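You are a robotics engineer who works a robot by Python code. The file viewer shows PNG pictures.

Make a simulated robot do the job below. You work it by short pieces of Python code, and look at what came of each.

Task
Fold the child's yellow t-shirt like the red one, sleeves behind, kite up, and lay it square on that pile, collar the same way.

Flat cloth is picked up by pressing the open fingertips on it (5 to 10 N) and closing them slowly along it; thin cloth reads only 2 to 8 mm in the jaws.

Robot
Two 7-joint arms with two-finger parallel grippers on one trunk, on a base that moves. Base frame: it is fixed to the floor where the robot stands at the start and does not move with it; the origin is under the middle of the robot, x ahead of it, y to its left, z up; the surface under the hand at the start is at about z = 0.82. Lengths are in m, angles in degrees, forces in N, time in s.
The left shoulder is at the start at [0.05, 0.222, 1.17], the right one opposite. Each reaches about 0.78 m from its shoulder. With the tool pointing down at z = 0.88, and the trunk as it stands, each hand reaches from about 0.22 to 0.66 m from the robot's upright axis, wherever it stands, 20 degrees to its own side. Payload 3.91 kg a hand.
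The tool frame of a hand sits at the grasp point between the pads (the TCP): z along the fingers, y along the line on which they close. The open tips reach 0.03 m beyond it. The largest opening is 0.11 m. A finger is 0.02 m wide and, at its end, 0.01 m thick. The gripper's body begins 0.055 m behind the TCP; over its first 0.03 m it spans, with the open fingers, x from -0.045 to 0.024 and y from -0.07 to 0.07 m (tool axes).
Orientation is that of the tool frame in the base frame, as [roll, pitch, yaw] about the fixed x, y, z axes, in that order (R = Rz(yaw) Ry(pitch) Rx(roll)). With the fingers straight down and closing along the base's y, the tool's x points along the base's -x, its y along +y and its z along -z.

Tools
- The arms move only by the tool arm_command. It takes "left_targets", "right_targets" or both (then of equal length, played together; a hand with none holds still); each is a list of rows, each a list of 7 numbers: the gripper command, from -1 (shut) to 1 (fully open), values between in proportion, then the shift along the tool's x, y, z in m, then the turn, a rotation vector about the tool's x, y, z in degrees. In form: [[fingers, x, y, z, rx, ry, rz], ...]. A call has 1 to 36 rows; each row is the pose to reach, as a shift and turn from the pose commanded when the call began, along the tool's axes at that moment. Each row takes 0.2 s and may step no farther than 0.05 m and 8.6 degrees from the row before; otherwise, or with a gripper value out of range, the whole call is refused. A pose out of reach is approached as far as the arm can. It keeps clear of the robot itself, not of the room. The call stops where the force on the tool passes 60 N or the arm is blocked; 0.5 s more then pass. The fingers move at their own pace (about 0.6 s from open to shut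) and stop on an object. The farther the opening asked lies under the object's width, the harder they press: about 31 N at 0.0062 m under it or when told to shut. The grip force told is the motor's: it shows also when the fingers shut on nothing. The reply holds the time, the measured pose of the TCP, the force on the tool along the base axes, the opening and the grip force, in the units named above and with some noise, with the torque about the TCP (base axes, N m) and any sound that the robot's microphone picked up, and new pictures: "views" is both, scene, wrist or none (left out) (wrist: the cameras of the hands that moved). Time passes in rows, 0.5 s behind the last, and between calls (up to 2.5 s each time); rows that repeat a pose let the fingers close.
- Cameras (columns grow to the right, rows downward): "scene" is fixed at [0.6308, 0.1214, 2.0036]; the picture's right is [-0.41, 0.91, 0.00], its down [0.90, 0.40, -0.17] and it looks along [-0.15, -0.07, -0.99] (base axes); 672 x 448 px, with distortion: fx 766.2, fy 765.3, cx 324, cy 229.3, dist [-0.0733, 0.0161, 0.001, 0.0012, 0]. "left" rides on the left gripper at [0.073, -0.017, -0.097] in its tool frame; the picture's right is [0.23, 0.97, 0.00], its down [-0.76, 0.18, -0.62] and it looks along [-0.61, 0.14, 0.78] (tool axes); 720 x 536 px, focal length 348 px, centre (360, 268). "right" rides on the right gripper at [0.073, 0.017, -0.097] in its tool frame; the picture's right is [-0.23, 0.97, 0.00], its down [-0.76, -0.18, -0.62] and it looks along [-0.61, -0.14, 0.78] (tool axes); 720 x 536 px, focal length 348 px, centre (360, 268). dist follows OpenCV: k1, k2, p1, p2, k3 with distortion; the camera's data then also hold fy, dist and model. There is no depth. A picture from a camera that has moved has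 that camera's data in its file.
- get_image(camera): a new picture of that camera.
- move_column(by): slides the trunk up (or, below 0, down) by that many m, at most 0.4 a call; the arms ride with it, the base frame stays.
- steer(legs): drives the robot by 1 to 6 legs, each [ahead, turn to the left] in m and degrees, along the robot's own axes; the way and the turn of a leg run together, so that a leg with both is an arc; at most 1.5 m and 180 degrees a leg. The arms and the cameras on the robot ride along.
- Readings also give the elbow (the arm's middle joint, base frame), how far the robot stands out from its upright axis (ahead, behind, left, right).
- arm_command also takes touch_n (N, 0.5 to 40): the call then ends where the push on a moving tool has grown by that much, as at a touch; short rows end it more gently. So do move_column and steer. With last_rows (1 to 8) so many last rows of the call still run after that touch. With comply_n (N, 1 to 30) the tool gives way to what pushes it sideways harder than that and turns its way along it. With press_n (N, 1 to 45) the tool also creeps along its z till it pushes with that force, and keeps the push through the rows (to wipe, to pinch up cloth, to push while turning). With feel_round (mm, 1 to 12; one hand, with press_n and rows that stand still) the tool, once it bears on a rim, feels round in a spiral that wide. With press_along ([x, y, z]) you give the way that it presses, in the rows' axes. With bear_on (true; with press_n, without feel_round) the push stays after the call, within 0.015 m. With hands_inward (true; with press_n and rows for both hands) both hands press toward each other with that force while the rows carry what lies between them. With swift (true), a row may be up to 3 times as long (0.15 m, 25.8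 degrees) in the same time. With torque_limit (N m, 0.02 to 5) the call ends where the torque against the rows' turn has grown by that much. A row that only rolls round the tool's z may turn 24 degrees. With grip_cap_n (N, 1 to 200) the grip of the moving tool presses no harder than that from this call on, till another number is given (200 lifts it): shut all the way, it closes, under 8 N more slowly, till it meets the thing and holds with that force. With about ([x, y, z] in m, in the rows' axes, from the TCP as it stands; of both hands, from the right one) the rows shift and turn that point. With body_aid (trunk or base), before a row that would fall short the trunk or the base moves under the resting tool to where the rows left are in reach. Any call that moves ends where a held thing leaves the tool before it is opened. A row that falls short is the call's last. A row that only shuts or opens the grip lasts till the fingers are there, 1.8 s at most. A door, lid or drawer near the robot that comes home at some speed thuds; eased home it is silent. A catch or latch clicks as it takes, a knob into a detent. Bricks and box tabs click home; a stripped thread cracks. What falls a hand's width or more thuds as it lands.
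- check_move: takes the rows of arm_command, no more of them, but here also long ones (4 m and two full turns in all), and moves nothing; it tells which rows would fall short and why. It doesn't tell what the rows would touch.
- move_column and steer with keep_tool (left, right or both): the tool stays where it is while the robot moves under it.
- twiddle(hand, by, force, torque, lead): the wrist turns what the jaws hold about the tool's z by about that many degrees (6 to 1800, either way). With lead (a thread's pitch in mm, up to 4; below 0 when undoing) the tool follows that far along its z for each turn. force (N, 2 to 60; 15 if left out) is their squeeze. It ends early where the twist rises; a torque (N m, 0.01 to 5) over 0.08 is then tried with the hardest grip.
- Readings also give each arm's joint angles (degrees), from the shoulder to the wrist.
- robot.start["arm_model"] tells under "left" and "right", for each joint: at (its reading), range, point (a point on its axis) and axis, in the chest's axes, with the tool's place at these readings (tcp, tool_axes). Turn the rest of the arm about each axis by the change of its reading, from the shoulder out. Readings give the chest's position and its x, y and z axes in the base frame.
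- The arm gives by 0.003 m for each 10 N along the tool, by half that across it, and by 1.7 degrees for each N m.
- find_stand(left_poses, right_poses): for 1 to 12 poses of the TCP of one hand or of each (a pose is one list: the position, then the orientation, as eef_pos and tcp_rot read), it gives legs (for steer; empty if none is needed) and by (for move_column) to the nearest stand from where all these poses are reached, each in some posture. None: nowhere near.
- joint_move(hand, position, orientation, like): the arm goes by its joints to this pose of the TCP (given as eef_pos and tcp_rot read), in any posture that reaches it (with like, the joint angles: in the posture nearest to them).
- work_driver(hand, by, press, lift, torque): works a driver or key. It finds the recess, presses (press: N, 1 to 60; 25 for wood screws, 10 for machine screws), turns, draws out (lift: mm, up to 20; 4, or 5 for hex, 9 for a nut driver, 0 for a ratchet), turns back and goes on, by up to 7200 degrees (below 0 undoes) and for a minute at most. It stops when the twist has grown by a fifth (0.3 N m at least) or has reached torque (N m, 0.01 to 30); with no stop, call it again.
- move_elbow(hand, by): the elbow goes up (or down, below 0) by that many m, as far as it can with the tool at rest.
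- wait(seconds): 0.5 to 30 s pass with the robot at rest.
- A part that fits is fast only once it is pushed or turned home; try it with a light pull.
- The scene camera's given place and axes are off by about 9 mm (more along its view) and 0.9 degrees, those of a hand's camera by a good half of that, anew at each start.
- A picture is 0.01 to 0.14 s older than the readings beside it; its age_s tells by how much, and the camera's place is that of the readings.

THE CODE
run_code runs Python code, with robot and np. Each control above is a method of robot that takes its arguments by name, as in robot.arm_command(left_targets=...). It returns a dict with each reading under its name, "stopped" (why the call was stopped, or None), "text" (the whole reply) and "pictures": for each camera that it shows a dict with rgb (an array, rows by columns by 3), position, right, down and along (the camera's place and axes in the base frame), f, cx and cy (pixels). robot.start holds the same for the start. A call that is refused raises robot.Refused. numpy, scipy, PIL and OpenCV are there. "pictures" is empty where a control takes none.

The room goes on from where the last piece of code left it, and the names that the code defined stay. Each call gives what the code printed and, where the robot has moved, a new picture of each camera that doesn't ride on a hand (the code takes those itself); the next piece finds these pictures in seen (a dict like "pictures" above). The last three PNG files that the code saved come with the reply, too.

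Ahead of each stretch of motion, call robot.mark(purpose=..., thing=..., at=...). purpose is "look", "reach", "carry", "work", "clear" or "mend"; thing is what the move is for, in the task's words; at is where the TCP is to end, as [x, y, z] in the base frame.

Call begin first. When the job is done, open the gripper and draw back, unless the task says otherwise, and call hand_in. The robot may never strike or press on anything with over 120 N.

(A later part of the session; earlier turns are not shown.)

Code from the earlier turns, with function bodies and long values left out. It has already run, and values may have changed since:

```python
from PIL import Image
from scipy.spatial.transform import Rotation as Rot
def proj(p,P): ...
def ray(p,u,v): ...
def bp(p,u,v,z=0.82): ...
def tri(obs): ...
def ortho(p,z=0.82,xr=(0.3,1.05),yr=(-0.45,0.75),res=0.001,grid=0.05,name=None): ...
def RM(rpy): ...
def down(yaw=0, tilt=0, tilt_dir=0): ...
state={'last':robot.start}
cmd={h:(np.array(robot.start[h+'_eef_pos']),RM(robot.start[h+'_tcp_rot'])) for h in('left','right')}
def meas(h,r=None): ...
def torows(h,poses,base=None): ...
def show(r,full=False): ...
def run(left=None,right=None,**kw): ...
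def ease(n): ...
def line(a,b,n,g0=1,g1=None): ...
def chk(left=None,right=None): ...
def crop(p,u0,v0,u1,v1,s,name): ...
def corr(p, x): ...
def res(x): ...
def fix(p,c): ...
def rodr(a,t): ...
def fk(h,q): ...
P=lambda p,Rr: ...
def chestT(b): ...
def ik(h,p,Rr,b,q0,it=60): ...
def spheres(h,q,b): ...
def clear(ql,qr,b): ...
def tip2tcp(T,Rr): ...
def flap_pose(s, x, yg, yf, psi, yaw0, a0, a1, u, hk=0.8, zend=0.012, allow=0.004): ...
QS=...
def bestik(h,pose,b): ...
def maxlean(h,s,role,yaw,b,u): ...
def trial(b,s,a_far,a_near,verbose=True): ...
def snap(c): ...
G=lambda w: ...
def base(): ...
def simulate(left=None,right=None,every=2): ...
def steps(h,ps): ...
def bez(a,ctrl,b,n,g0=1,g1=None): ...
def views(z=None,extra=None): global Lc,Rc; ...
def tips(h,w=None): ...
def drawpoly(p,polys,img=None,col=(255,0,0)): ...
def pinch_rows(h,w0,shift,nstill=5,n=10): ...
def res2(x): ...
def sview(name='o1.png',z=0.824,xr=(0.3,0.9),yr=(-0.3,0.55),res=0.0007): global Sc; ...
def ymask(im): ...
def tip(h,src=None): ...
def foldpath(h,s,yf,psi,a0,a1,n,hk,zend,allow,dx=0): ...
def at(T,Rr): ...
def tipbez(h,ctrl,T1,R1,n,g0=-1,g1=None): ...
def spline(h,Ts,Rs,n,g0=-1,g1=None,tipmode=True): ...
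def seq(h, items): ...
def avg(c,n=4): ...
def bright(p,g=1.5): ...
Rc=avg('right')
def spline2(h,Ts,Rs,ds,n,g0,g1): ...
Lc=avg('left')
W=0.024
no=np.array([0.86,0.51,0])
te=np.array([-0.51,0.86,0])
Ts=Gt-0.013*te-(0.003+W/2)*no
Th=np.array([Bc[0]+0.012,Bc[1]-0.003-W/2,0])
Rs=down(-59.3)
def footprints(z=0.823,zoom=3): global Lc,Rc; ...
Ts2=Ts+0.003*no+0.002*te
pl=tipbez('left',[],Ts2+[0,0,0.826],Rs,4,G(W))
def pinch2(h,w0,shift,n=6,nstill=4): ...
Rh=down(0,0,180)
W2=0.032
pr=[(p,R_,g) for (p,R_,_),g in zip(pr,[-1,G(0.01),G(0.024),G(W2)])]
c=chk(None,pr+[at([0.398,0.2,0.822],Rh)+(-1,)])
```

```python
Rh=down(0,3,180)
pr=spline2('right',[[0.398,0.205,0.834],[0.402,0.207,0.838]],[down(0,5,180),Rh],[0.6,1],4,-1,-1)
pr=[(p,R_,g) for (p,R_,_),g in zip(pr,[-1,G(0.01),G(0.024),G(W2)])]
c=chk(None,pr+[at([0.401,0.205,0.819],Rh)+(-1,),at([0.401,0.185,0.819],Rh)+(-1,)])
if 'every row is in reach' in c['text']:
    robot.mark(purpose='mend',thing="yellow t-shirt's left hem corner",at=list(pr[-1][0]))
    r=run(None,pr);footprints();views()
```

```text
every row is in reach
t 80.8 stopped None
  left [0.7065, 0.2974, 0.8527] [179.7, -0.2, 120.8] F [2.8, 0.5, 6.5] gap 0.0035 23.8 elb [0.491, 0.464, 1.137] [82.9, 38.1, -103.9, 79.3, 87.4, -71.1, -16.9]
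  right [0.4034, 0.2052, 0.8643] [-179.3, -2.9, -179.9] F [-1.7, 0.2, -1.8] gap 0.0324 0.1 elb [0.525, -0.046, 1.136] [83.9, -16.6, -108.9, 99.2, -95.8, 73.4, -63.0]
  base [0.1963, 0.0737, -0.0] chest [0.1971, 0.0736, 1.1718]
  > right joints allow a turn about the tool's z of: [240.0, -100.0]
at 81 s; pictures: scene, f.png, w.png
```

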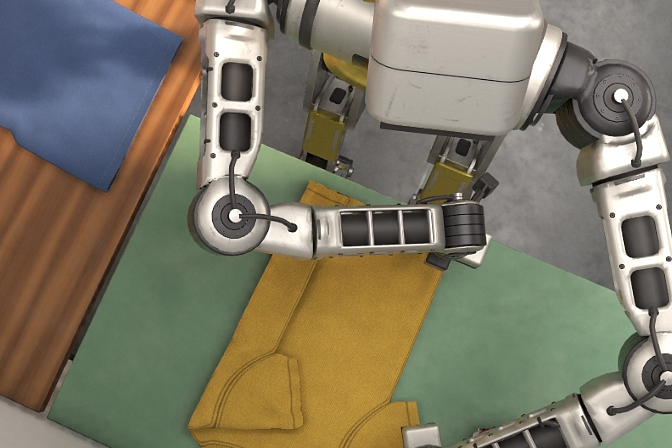

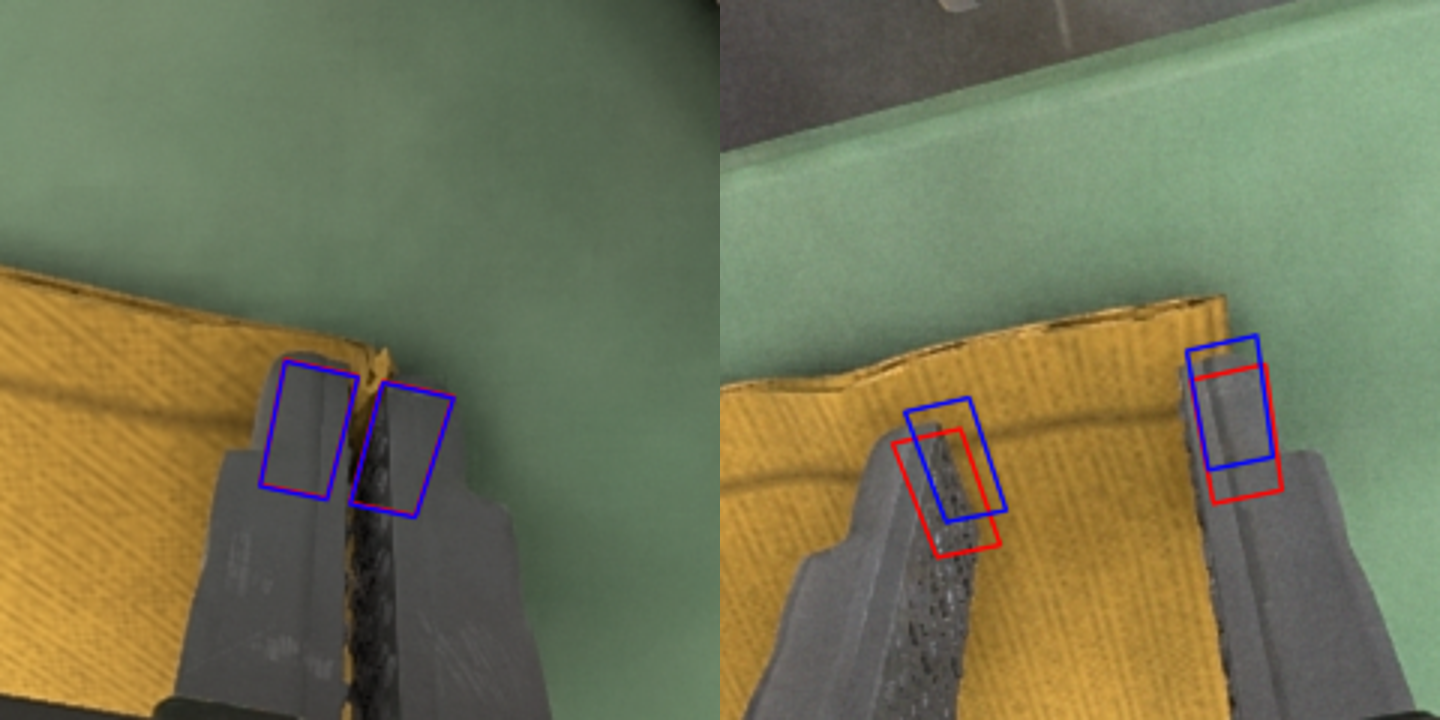

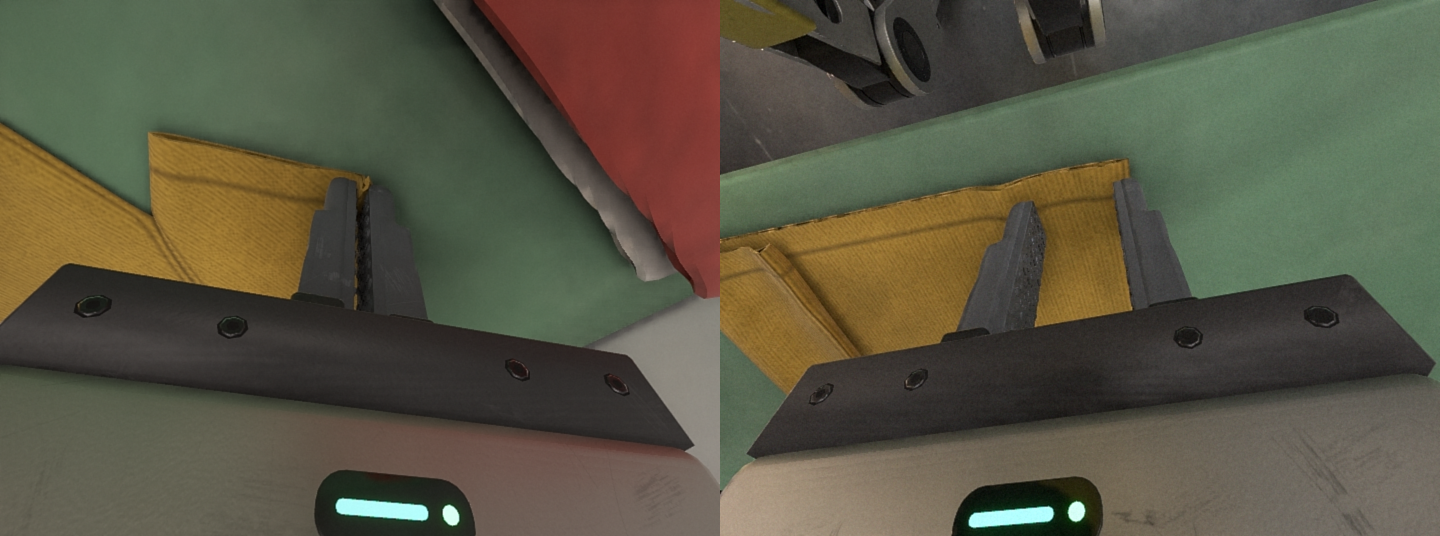

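```python
Tm=tip('right',meas('right'));off=tip('right')-Tm;print(Tm,off)
pr=tipbez('right',[],np.array([0.400,0.2055,0.8255])+off,Rh,2,G(W2))
robot.mark(purpose='work',thing="pinch the yellow t-shirt's left hem corner",at=list(pr[-1][0]))
r=run(None,pr)
r=run(None,pinch2('right',W2,[0,-0.013,0],n=9,nstill=5),press_n=9)
print(tip('left'),tip('right'))
footprints();sview();
```

```text
[0.40188297 0.20483084 0.83434066] [0.00011703 0.00216916 0.00365934]
t 81.5 stopped None
  left [0.7066, 0.2974, 0.8527] [179.6, -0.2, 120.8] F [2.7, 0.7, 6.9] gap 0.0035 23.7 elb [0.491, 0.464, 1.137] [82.9, 38.1, -103.9, 79.3, 87.4, -71.1, -16.9]
  right [0.4015, 0.206, 0.8555] [-179.3, -2.8, -179.9] F [-2.0, -1.1, -2.2] gap 0.0324 0.1 elb [0.524, -0.043, 1.131] [83.0, -17.1, -110.1, 98.5, -96.7, 72.7, -62.9]
  base [0.1963, 0.0737, -0.0] chest [0.1972, 0.0736, 1.1718]
  > right joints allow a turn about the tool's z of: [240.0, -110.0]
t 84.8 stopped None
  left [0.7062, 0.2972, 0.8527] [179.7, -0.1, 120.8] F [2.3, 0.7, 7.5] gap 0.0035 23.9 elb [0.491, 0.464, 1.137] [82.9, 38.1, -103.9, 79.3, 87.4, -71.1, -16.9]
  right [0.4016, 0.1948, 0.8523] [-179.6, -2.8, -179.7] F [0.3, 1.2, 8.5] gap 0.0053 6.0 elb [0.527, -0.053, 1.131] [83.1, -15.1, -110.9, 101.0, -97.8, 71.7, -62.1]
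  base [0.1963, 0.0737, -0.0] chest [0.1969, 0.0736, 1.1718]
  > right joints allow a turn about the tool's z of: [250.0, -110.0]
[0.70672628 0.29759719 0.82270091] [0.40013566 0.19458289 0.82233655]
at 85 s; pictures: scene, f.png, o1.png
```

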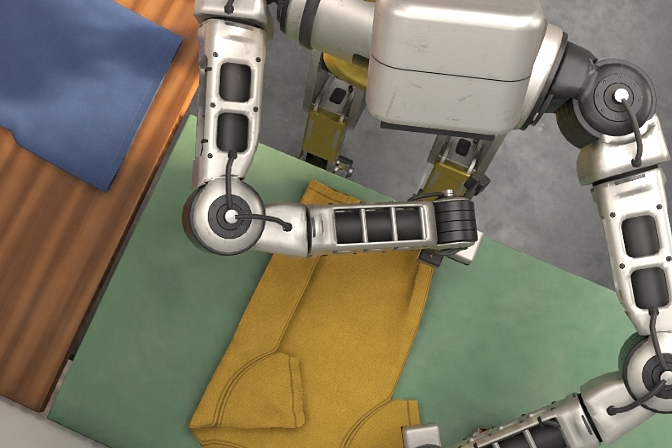

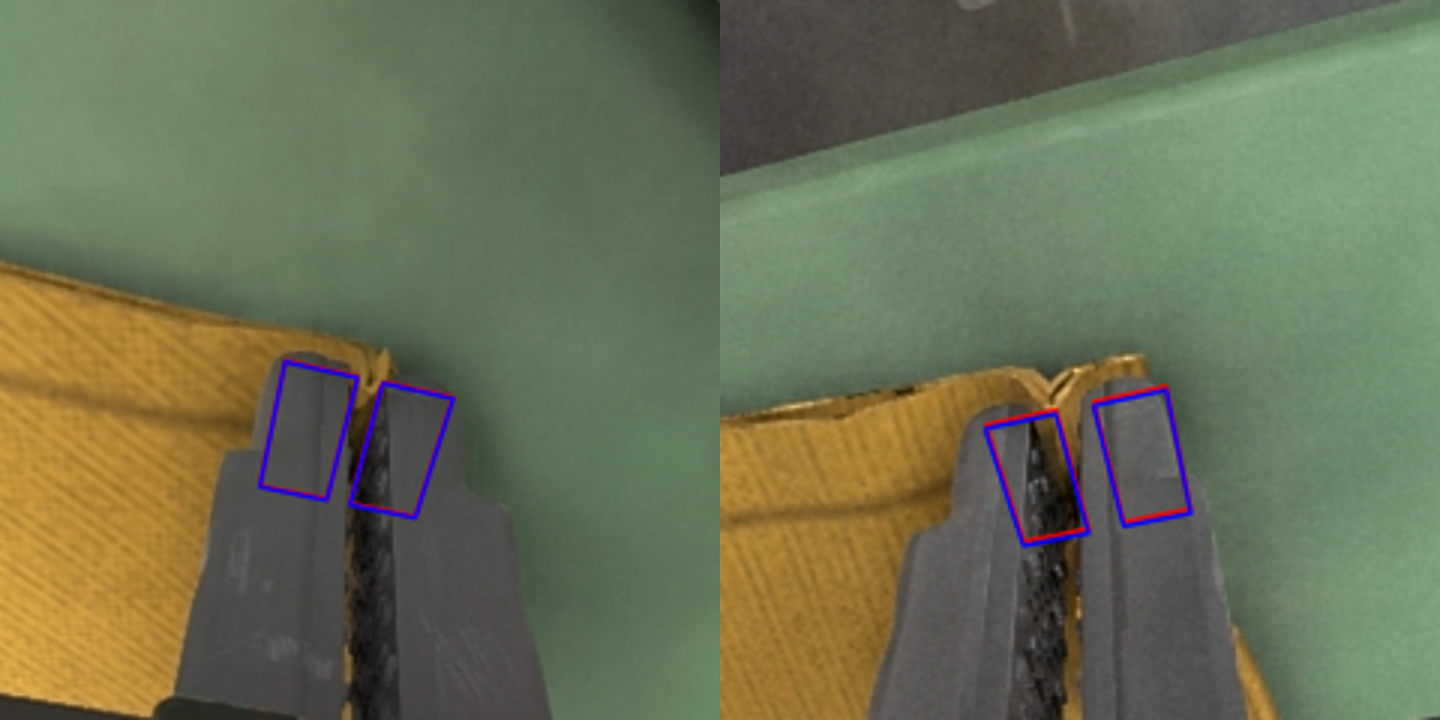

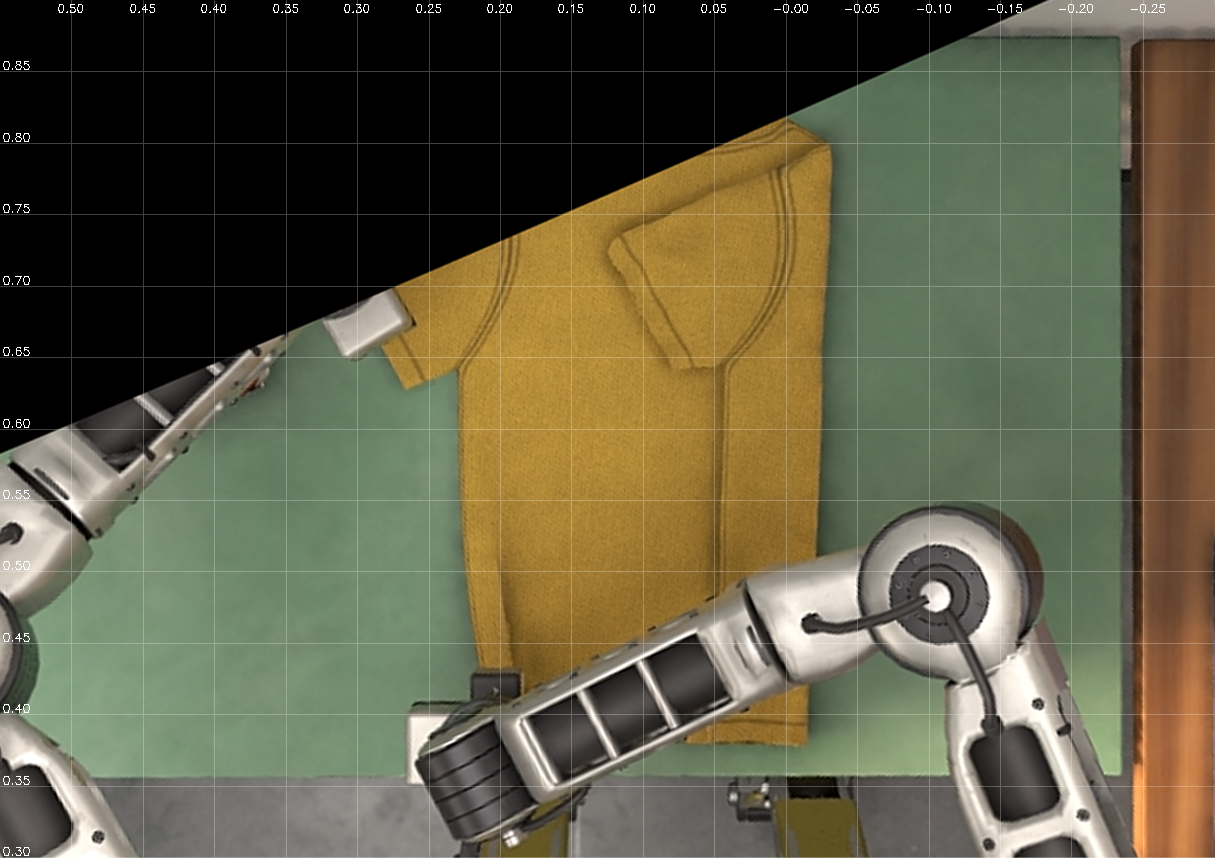

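```python
ds=[0.25,0.5,0.75,1]
pl=spline2('left',[[0.706,0.250,0.895],[0.708,0.160,0.932],[0.710,0.080,0.905],[0.710,0.036,0.856]],[down(-35),down(-3,8,180),down(25,8,115),down(48,8,90)],ds,20,-1,-1)
pr=spline2('right',[[0.400,0.180,0.848],[0.399,0.158,0.861],[0.398,0.138,0.856],[0.398,0.126,0.842]],[down(0,5,160),down(0,16,120),down(0,28,108),down(0,38,103)],ds,20,-1,-1)
print(steps('left',pl),steps('right',pr));simulate(pl,pr);c=chk(pl,pr)
if 'every row is in reach' in c['text']:
    robot.mark(purpose='work',thing="fold the yellow t-shirt's left side in",at=list(pl[-1][0]))
    r=run(pl,pr);views();sview()
```

```text
(np.float64(0.0248), np.float64(8.22)) (np.float64(0.0076), np.float64(3.19))
ik err [0. 0.] min clear 0.112 at 0 wall 0.088 [  85.  -10. -106.   46.   93.  -82.  104.] [  64.   31. -104.  131. -126.   47.  -75.]
every row is in reach
t 89.3 stopped None
  left [0.7088, 0.0318, 0.8826] [174.8, 5.7, -132.5] F [-0.8, -0.3, 0.5] gap 0.0035 24.2 elb [0.535, 0.226, 1.14] [83.7, -9.8, -104.9, 45.9, 90.8, -82.1, 104.4]
  right [0.4023, 0.1055, 0.8618] [142.9, -8.3, -177.5] F [-0.5, 3.4, -0.6] gap 0.0048 4.5 elb [0.501, -0.277, 1.088] [72.4, 29.1, -113.9, 130.2, -128.7, 39.2, -68.3]
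  base [0.1963, 0.0737, -0.0] chest [0.1976, 0.0738, 1.1771]
  > left joints allow a turn about the tool's z of: [270.0, -60.0]
  > right joints allow a turn about the tool's z of: [290.0, -160.0]
at 89 s; pictures: scene, w.png, o1.png
```

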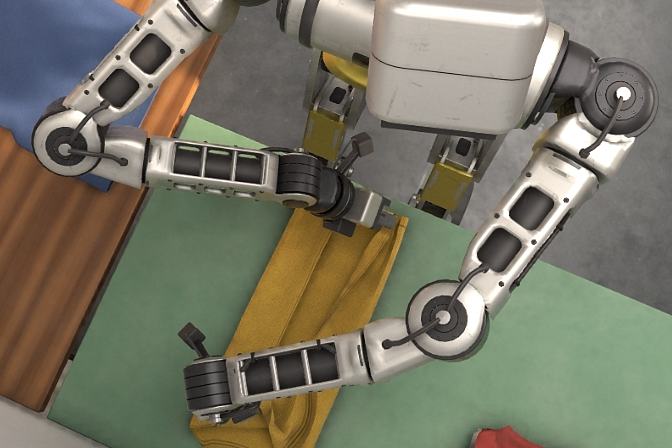

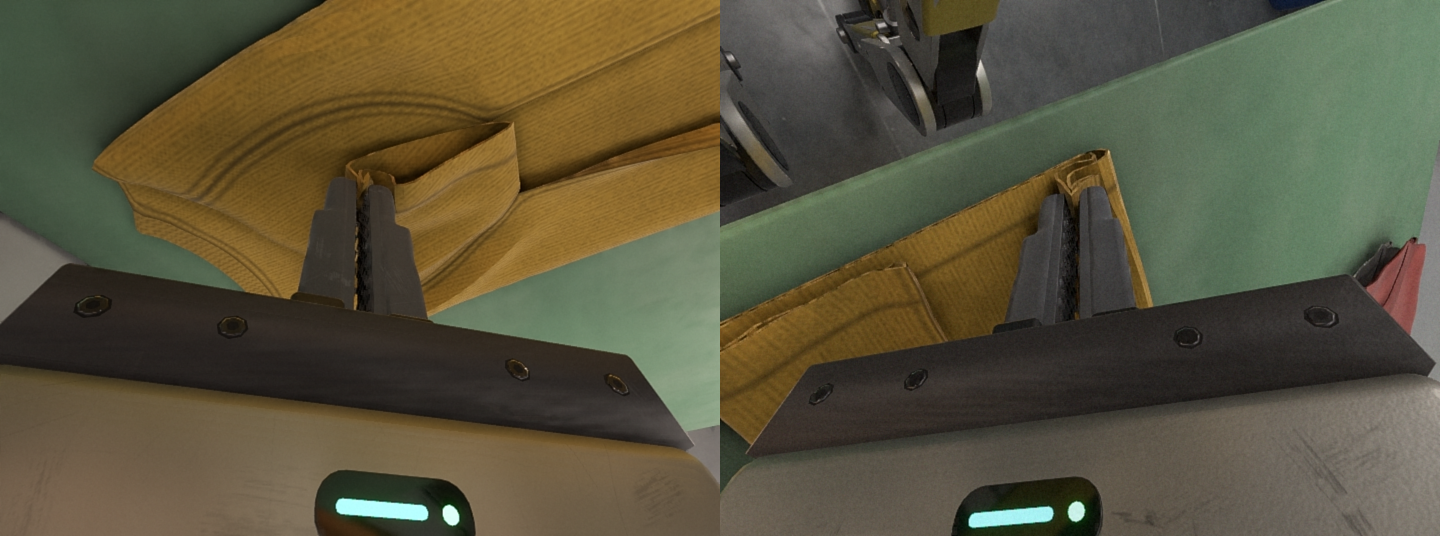

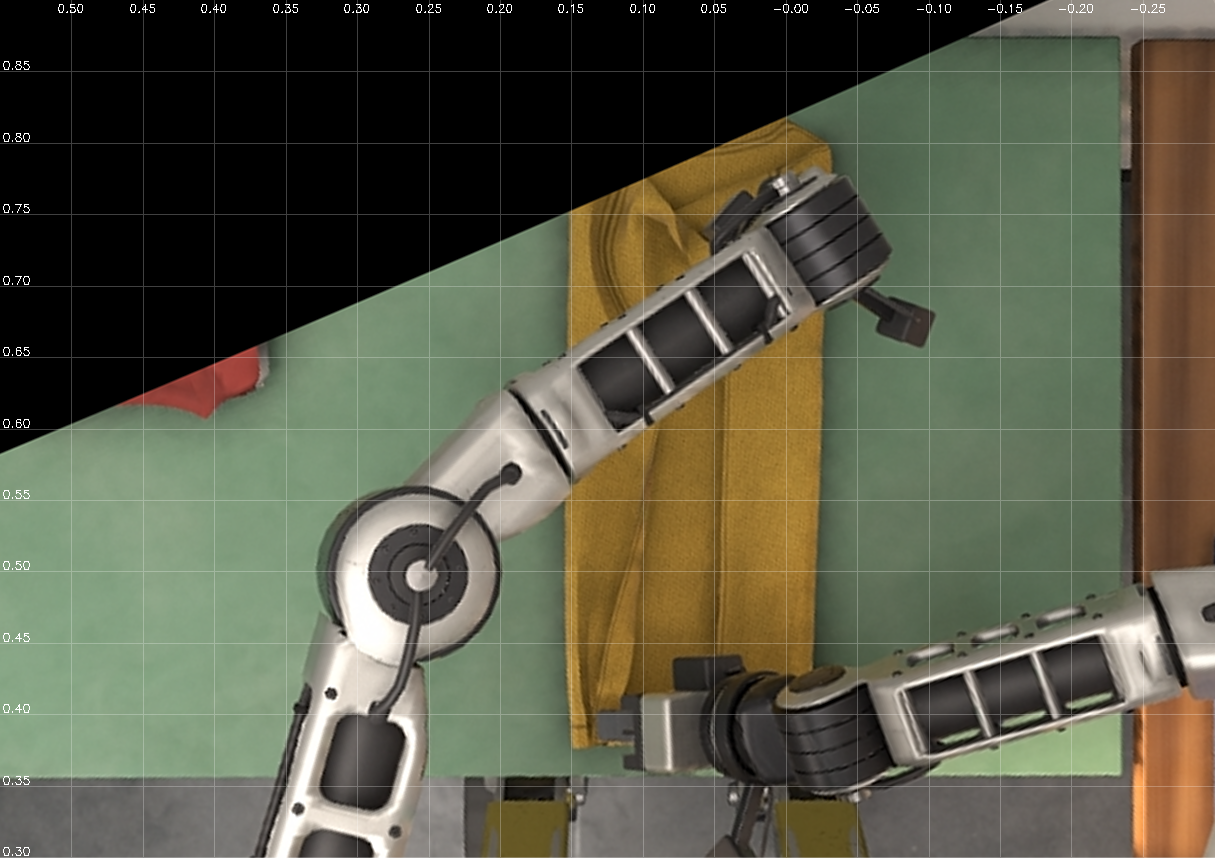

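```python
ws=[0.009,0.013,0.017,0.021,0.025,0.029]
dl=[0.002,0.007,0.014,0.023,0.034,0.046]
pr=seq('right',[([0,-d,0.12*d],None,w) for d,w in zip(dl,ws)]+[([0.004,-0.058,0.02],None,0.03),([0.012,-0.066,0.038],None,0.03),([0.022,-0.07,0.055],None,0.03),([0.028,-0.07,0.064],None,0.03)])
pl=seq('left',[([0.5*d,-0.55*d,-0.008*min(1,d/0.01)+0.2*d],None,w) for d,w in zip(dl,ws)]+[([0.022,-0.026,0.018],None,0.03),([0.016,-0.018,0.036],None,0.03),([0.008,-0.004,0.052],None,0.03),([0.002,0.006,0.06],None,0.03)])
simulate(pl,pr);c=chk(pl,pr)
if 'every row is in reach' in c['text']:
    robot.mark(purpose='clear',thing="yellow t-shirt's left side",at=list(pl[-1][0]))
    r=run(pl,pr);views();sview()
```

```text
ik err [0.048 0.   ] min clear 0.131 at 5 wall 0.046 [ 86.  -7. -94.  51.  85. -92. 105.] [  92.   45. -119.  139. -103.   34.  -88.]
every row is in reach
t 91.8 stopped None
  left [0.7108, 0.0386, 0.9432] [174.8, 5.8, -132.4] F [-1.6, -0.8, 1.1] gap 0.0292 0.1 elb [0.539, 0.245, 1.142] [83.0, -5.9, -87.3, 51.7, 78.2, -94.9, 105.3]
  right [0.4302, 0.0361, 0.9261] [142.8, -8.2, -177.6] F [-1.9, 1.4, -0.6] gap 0.0286 0.0 elb [0.469, -0.349, 1.175] [92.0, 45.5, -118.9, 139.0, -103.3, 33.7, -87.8]
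  base [0.1962, 0.0737, -0.0] chest [0.1975, 0.0736, 1.1769]
  > left joints allow a turn about the tool's z of: [270.0, -70.0]
  > right joints allow a turn about the tool's z of: [270.0, -130.0]
at 92 s; pictures: scene, w.png, o1.png
```

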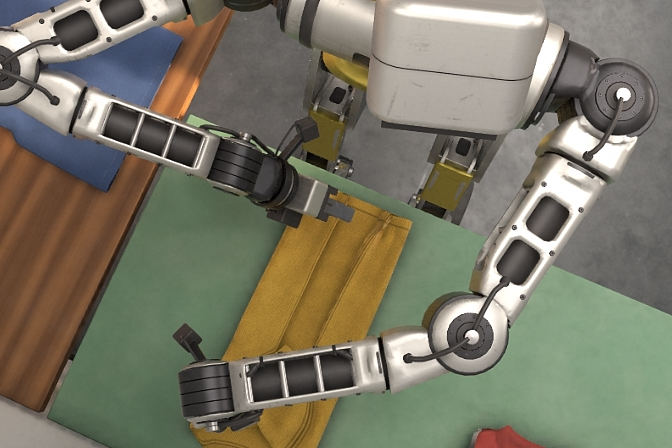

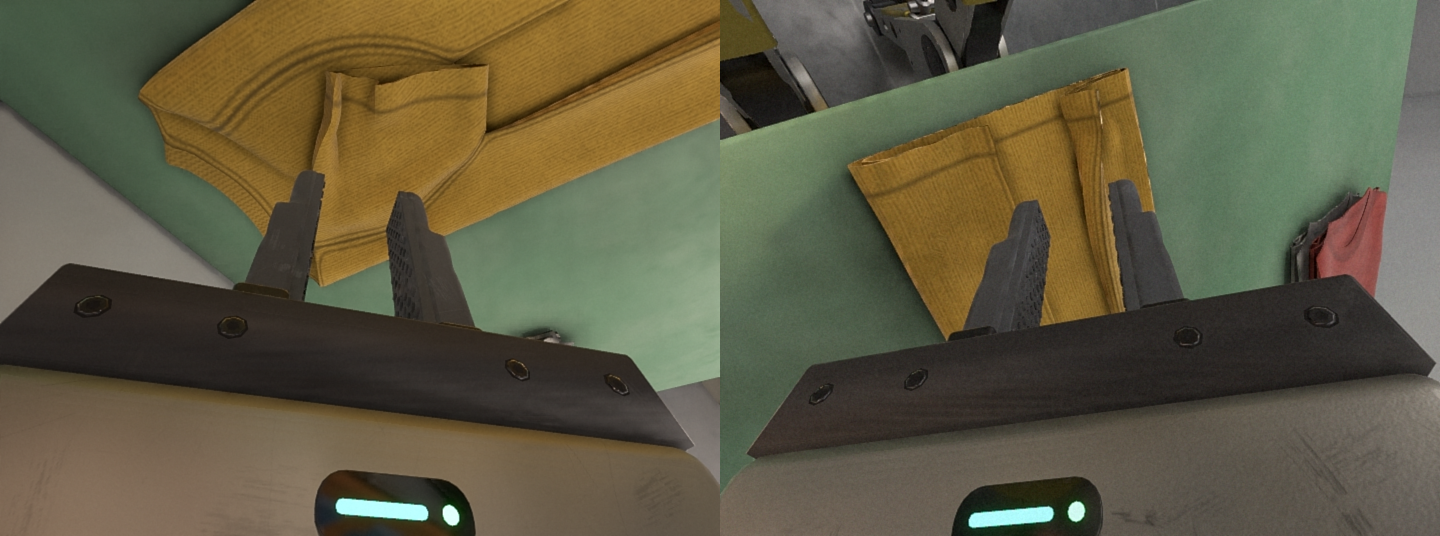

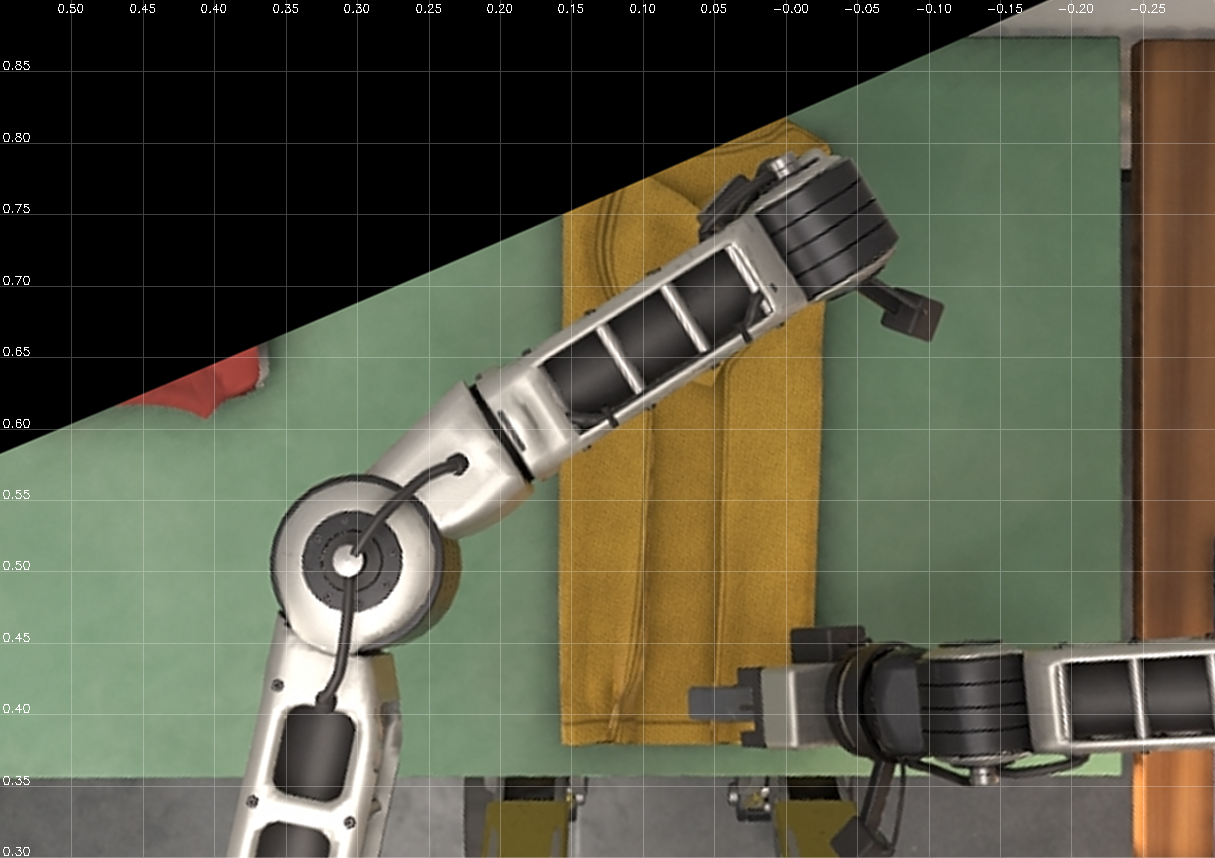

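```python
Rc=avg('right');Lc=avg('left');Sc=avg('scene',6)
crop(bright(Rc),300,50,460,200,7,'c1.png')
crop(bright(Sc,1.3),340,195,430,290,9,'c2.png')
crop(bright(Lc),130,20,530,300,3,'c3.png')
```

```text
at 92 s; pictures: c1.png, c2.png, c3.png
```

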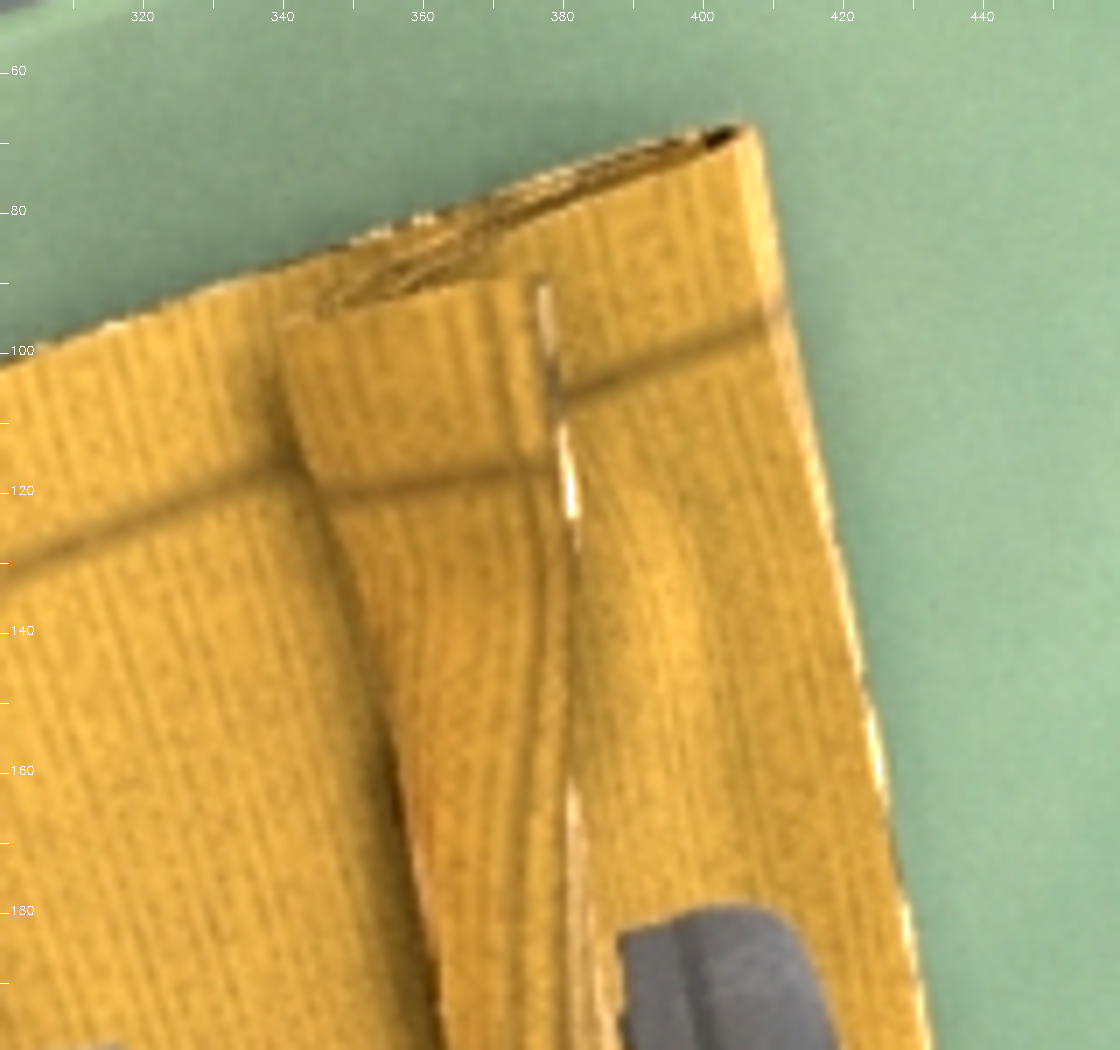

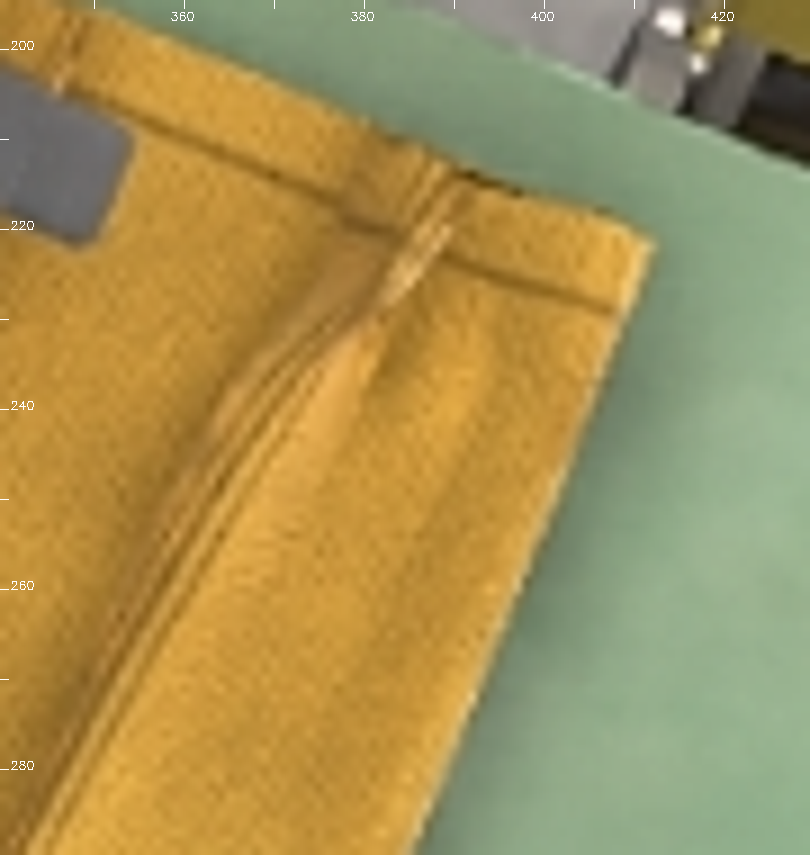

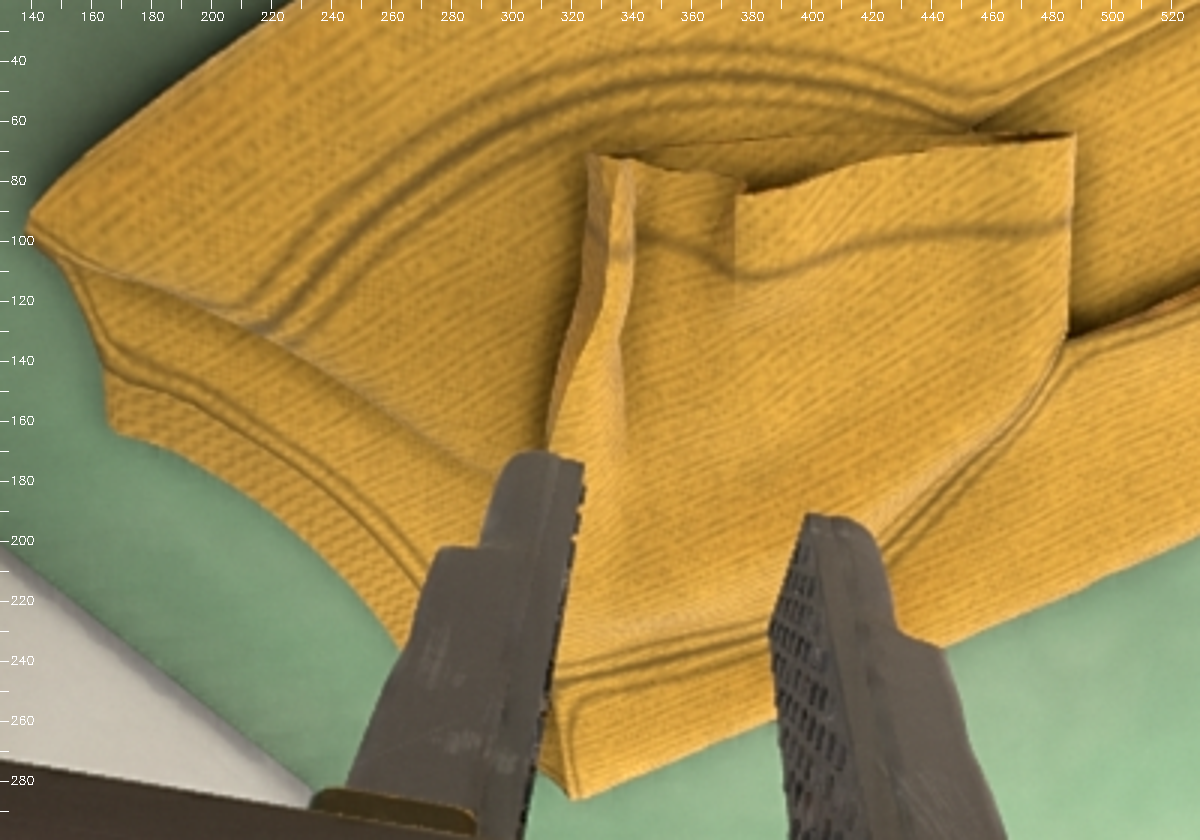

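```python
for n,(a,b) in dict(curl=((377,89),(390.5,214)),foldL=((407,68),(412.5,221))).items():
    X,e=tri([(Rc,*a),(Sc,*b)]);print(n,np.round(X,4),e)
print('hemR',bp(Rc,129,166,0.827),'hem mid',bp(Rc,315,96,0.824))
print('shR',bp(Lc,139,97,0.828),'collarR',bp(Lc,166,164,0.824),'shL',bp(Lc,322,286,0.828))
W=0.031
RL=down(-90,10,-90);RR=down(-90,10,90)
xh=0.379+0.005+W/2
TL=np.array([xh,0.144,0]);TR=np.array([xh,0.001,0])
pl=spline2('left',[[0.62,0.16,0.92],[0.48,0.18,0.905],TL+[0,0,0.856]],[down(2,8,-90),down(-48,10,-90),RL],[0.33,0.66,1],24,G(W),G(W))
pr=spline2('right',[[0.42,0.0,0.895],TR+[0,0,0.856]],[down(-45,22,100),RR],[0.5,1],24,G(W),G(W))
print(steps('left',pl),steps('right',pr));simulate(pl,pr)
arc=[(xh,0.822,0),(xh+0.014,0.822,0),(0.45,0.882,0),(0.52,0.947,0),(0.60,0.972,3),(0.68,0.93,6),(0.756,0.862,6),(0.795,0.868,-3)]
pit=lambda a:Rot.from_euler('y',a,degrees=True)
fl=[at([x,0.144-0.009*(x-0.41)/0.35,z],pit(a)*RL)+(-1,) for x,z,a in arc];fr=[at([x,0.001-0.009*(x-0.41)/0.35,z],pit(a)*RR)+(-1,) for x,z,a in arc]
print((pit(6)*RL).apply([0,0,1]))
simulate(pl+fl,pr+fr);c=chk(pl+fl,pr+fr)
```

```text
curl [0.3862 0.1211 0.8412] [array([ 0.2, -1.6]), array([-0.4,  0.4])]
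foldL [0.3812 0.1564 0.83  ] [array([ 0.4, -2.7]), array([-0.6,  0.8])]
hemR [ 0.38171281 -0.01529006  0.827     ] hem mid [0.3802926  0.08932833 0.824     ]
shR [ 0.80293473 -0.02811565  0.828     ] collarR [0.82619841 0.00739738 0.824     ] shL [0.80481802 0.15681341 0.828     ]
(np.float64(0.0238), np.float64(7.89)) (np.float64(0.005), np.float64(4.92))
ik err [0.019 0.039] min clear 0.046 at 23 wall 0.095 [  68.   37. -102.  142.   57.  -81.   19.] [  81.   35. -113.  142. -122.   72.   25.]
[-0.10294044 -0.17364818 -0.97941287]
ik err [0.019 0.039] min clear 0.046 at 23 wall 0.006 [ 80.   9. -89.  44.  90. -74. -56.] [  84.   12. -100.   47.  -79.   70.  -57.]
left hand would fall short: row 21, 22, 23 (row 21: joint 4 at its end (1 is at the shoulder); short by 0.011 m and 5.0 degrees; another posture of the arm reaches the last pose; with body_aid the robot looks for a place from which the rows are in reach)
right hand would fall short: row 10, 11, 12, 13, 14, 15, 16, 17, 18, 19, 20, 21, 22, 23, 24 (row 10: joint 4 at its end (1 is at the shoulder); short by 0.006 m and 5.0 degrees; another posture of the arm reaches the last pose; with body_aid the robot looks for a place from which the rows are in reach)
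at 92 s; pictures: scene
```

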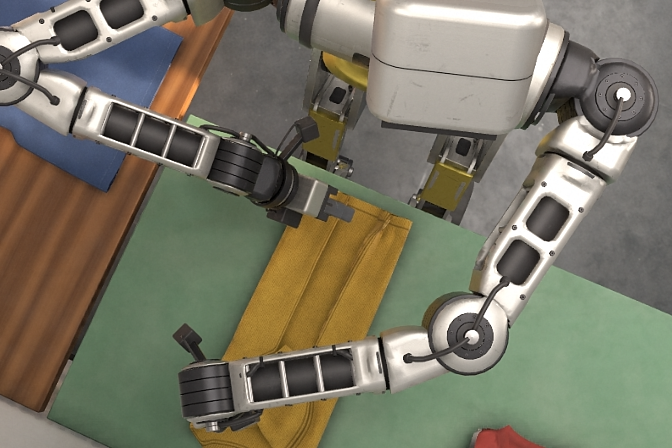

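```python
b=base();b[3]+=0.05
for h,ps in(('left',pl[-1:]+fl),('right',pr[-1:]+fr)):
    q=np.array(QS[h][0],float)
    for p,R_,g in ps:
        q,e=ik(h,p,R_,b,q,100);print(h,np.round(p,3),round(e,4),np.round(q))
```

```text
left [0.4   0.149 0.886] 0.0 [  55.   39. -100.  139.   46.  -81.   12.]
left [0.4   0.149 0.852] 0.0 [  52.   39. -103.  134.   41.  -76.   10.]
left [0.414 0.149 0.852] 0.0 [  53.   39. -102.  132.   44.  -75.    8.]
left [0.45  0.148 0.912] 0.0 [ 62.  39. -94. 134.  58. -79.   6.]
left [0.52  0.146 0.977] 0.0 [ 73.  38. -85. 126.  76. -83.  -4.]
left [0.602 0.144 1.002] 0.0 [ 77.  33. -82. 106.  86. -85. -18.]
left [0.683 0.142 0.959] 0.0 [ 75.  24. -83.  79.  87. -84. -36.]
left [0.759 0.14  0.891] 0.0 [ 72.   7. -84.  39.  87. -79. -59.]
left [0.793 0.139 0.898] 0.0 [ 73.   5. -84.  37.  84. -71. -60.]
right [ 0.4   -0.004  0.886] 0.0 [  55.   39. -100.  139. -134.   80.   12.]
right [ 0.4   -0.004  0.852] 0.0 [  52.   39. -103.  134. -139.   76.   10.]
right [ 0.414 -0.004  0.852] 0.0 [  53.   39. -102.  132. -136.   75.    8.]
right [ 0.45  -0.005  0.912] 0.0 [  62.   40.  -94.  134. -122.   79.    5.]
right [ 0.52  -0.007  0.977] 0.0 [  73.   40.  -86.  126. -104.   82.   -5.]
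right [ 0.602 -0.009  1.002] 0.0 [ 77.  36. -82. 107. -93.  85. -20.]
right [ 0.683 -0.011  0.959] 0.0 [ 75.  26. -83.  80. -92.  84. -37.]
right [ 0.759 -0.013  0.891] 0.0 [ 72.  10. -84.  42. -92.  79. -59.]
right [ 0.793 -0.014  0.898] 0.0 [ 73.   9. -84.  40. -96.  72. -61.]
at 92 s; pictures: none, as the robot has not moved
```

```python
robot.mark(purpose='reach',thing="yellow t-shirt's hem",at=list(TL+[0,0,0.886]))
r=robot.move_column(by=0.05);state['last']=r;show(r)
for h in cmd: cmd[h]=meas(h)
xh=0.380+0.005+W/2
TL=np.array([xh,0.144,0]);TR=np.array([xh,0.001,0])
pl=spline2('left',[[0.62,0.15,0.94],[0.48,0.17,0.90],TL+[0,0,0.850]],[down(2,8,-90),down(-48,10,-90),RL],[0.33,0.66,1],24,G(W),G(W))
pr=spline2('right',[[0.44,0.02,0.895],TR+[0,0,0.850]],[down(-45,20,110),RR],[0.5,1],24,G(W),G(W))
print(steps('left',pl),steps('right',pr));simulate(pl,pr);c=chk(pl+fl,pr+fr)
if 'every row is in reach' in c['text']:
    r=run(pl,pr);footprints(0.824);views()
```

```text
t 93.0 stopped None
  left [0.7104, 0.0382, 0.9925] [174.7, 5.7, -132.4] F [0.0, -0.6, 0.0] gap 0.0292 0.0 elb [0.54, 0.245, 1.192] [83.5, -6.0, -87.9, 51.6, 79.0, -94.7, 105.3]
  right [0.4302, 0.0362, 0.9758] [142.8, -8.2, -177.6] F [-1.6, 2.1, -0.1] gap 0.0286 0.0 elb [0.469, -0.348, 1.225] [92.5, 45.4, -119.1, 139.1, -103.0, 33.6, -87.7]
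  base [0.1963, 0.0737, -0.0] chest [0.1975, 0.0737, 1.2252]
(np.float64(0.0246), np.float64(7.89)) (np.float64(0.0061), np.float64(5.07))
ik err [0. 0.] min clear 0.046 at 19 wall 0.097 [  66.   36. -111.  138.   47.  -73.   18.] [  71.   35. -116.  138. -132.   70.   22.]
every row is in reach
t 98.3 stopped None
  left [0.4005, 0.1488, 0.8796] [179.9, 10.0, 90.2] F [0.8, -0.2, 1.1] gap 0.0322 0.0 elb [0.473, 0.457, 1.115] [65.3, 36.3, -110.9, 137.7, 46.7, -73.3, 18.7]
  right [0.4003, -0.0046, 0.8802] [180.0, -9.7, 90.4] F [-1.7, 0.3, -1.9] gap 0.0316 0.0 elb [0.482, -0.306, 1.13] [69.6, 35.5, -114.9, 138.0, -132.4, 70.8, 20.4]
  base [0.1963, 0.0737, -0.0] chest [0.1976, 0.0737, 1.2266]
  > left joints allow a turn about the tool's z of: [230.0, -210.0]
  > right joints allow a turn about the tool's z of: [210.0, -230.0]
at 98 s; pictures: scene, f.png, w.png
```

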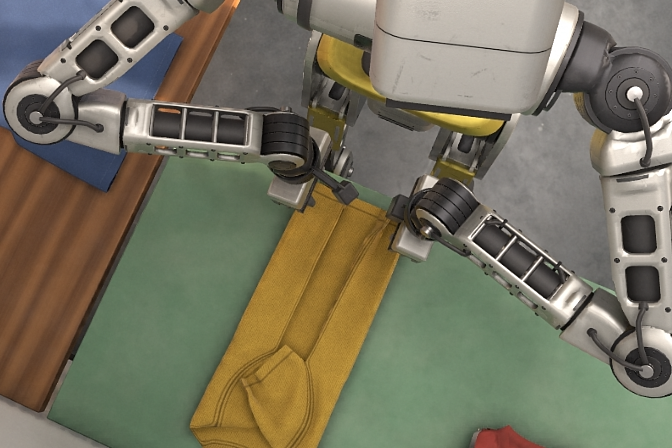

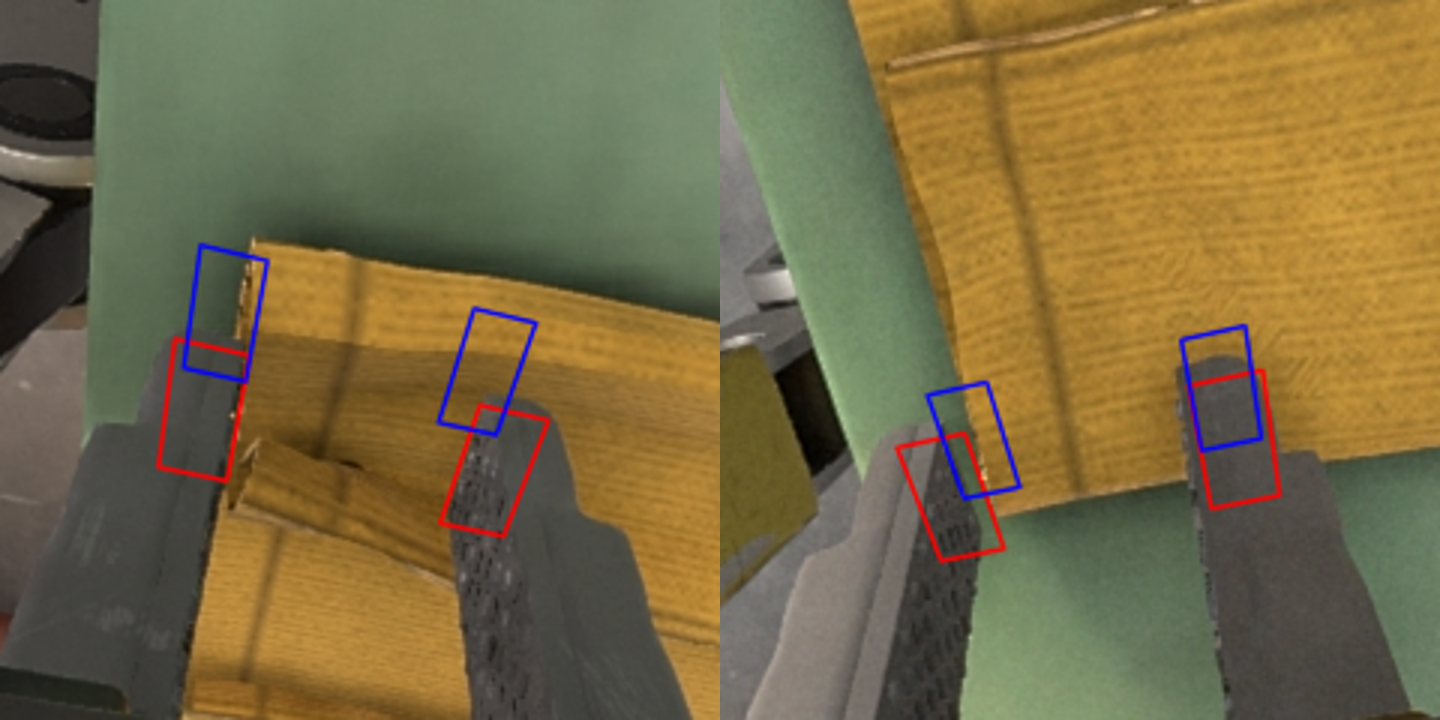

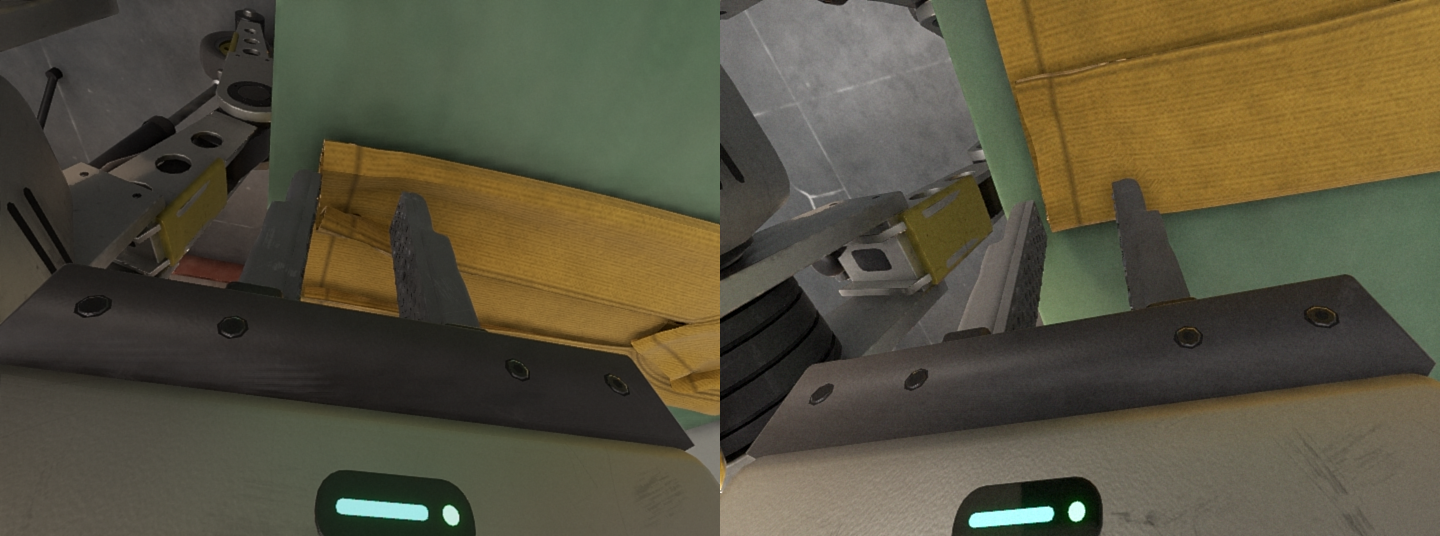

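```python
pl=tipbez('left',[],TL+[0.004,-0.003,0.829],RL,4,G(W));pr=tipbez('right',[],TR+[0.003,0.003,0.829],RR,4,G(W))
robot.mark(purpose='reach',thing="yellow t-shirt's hem",at=list(pl[-1][0]))
r=run(pl,pr)
robot.mark(purpose='work',thing="pinch the yellow t-shirt's hem",at=list(pl[-1][0]))
r=run(pinch2('left',W,[0.012,0,0],n=9,nstill=5),pinch2('right',W,[0.012,0,0],n=9,nstill=5),press_n=9)
print(tip('left'),tip('right'))
footprints();sview();
```

```text
t 100.0 stopped None
  left [0.4041, 0.1458, 0.859] [179.9, 10.0, 90.2] F [-0.9, -0.1, -0.1] gap 0.0322 0.2 elb [0.47, 0.453, 1.106] [63.1, 35.4, -112.2, 133.9, 44.4, -71.1, 17.5]
  right [0.4036, -0.0012, 0.8592] [-180.0, -9.7, 90.1] F [0.0, 1.3, -1.0] gap 0.0306 0.1 elb [0.481, -0.301, 1.122] [67.8, 34.2, -116.8, 134.1, -134.9, 68.3, 20.2]
  base [0.1963, 0.0737, -0.0] chest [0.1975, 0.0737, 1.2273]
  > left joints allow a turn about the tool's z of: [230.0, -210.0]
  > right joints allow a turn about the tool's z of: [210.0, -220.0]
t 107.9 stopped None
  left [0.415, 0.1438, 0.8546] [179.8, 9.9, 90.0] F [-2.0, -0.4, 9.3] gap 0.0047 4.7 elb [0.472, 0.452, 1.107] [63.5, 35.1, -111.5, 131.5, 45.9, -69.9, 15.4]
  right [0.414, 0.0008, 0.8544] [180.0, -9.8, 90.4] F [-4.9, -1.3, 8.8] gap 0.0034 3.6 elb [0.482, -0.3, 1.123] [68.0, 34.0, -116.2, 131.7, -133.4, 66.8, 17.8]
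  base [0.1963, 0.0737, -0.0] chest [0.1965, 0.0737, 1.2273]
  > left joints allow a turn about the tool's z of: [220.0, -220.0]
  > right joints allow a turn about the tool's z of: [210.0, -220.0]
[0.41510472 0.13864216 0.8250469 ] [0.41396435 0.00590616 0.82483776]
at 108 s; pictures: scene, f.png, o1.png
```

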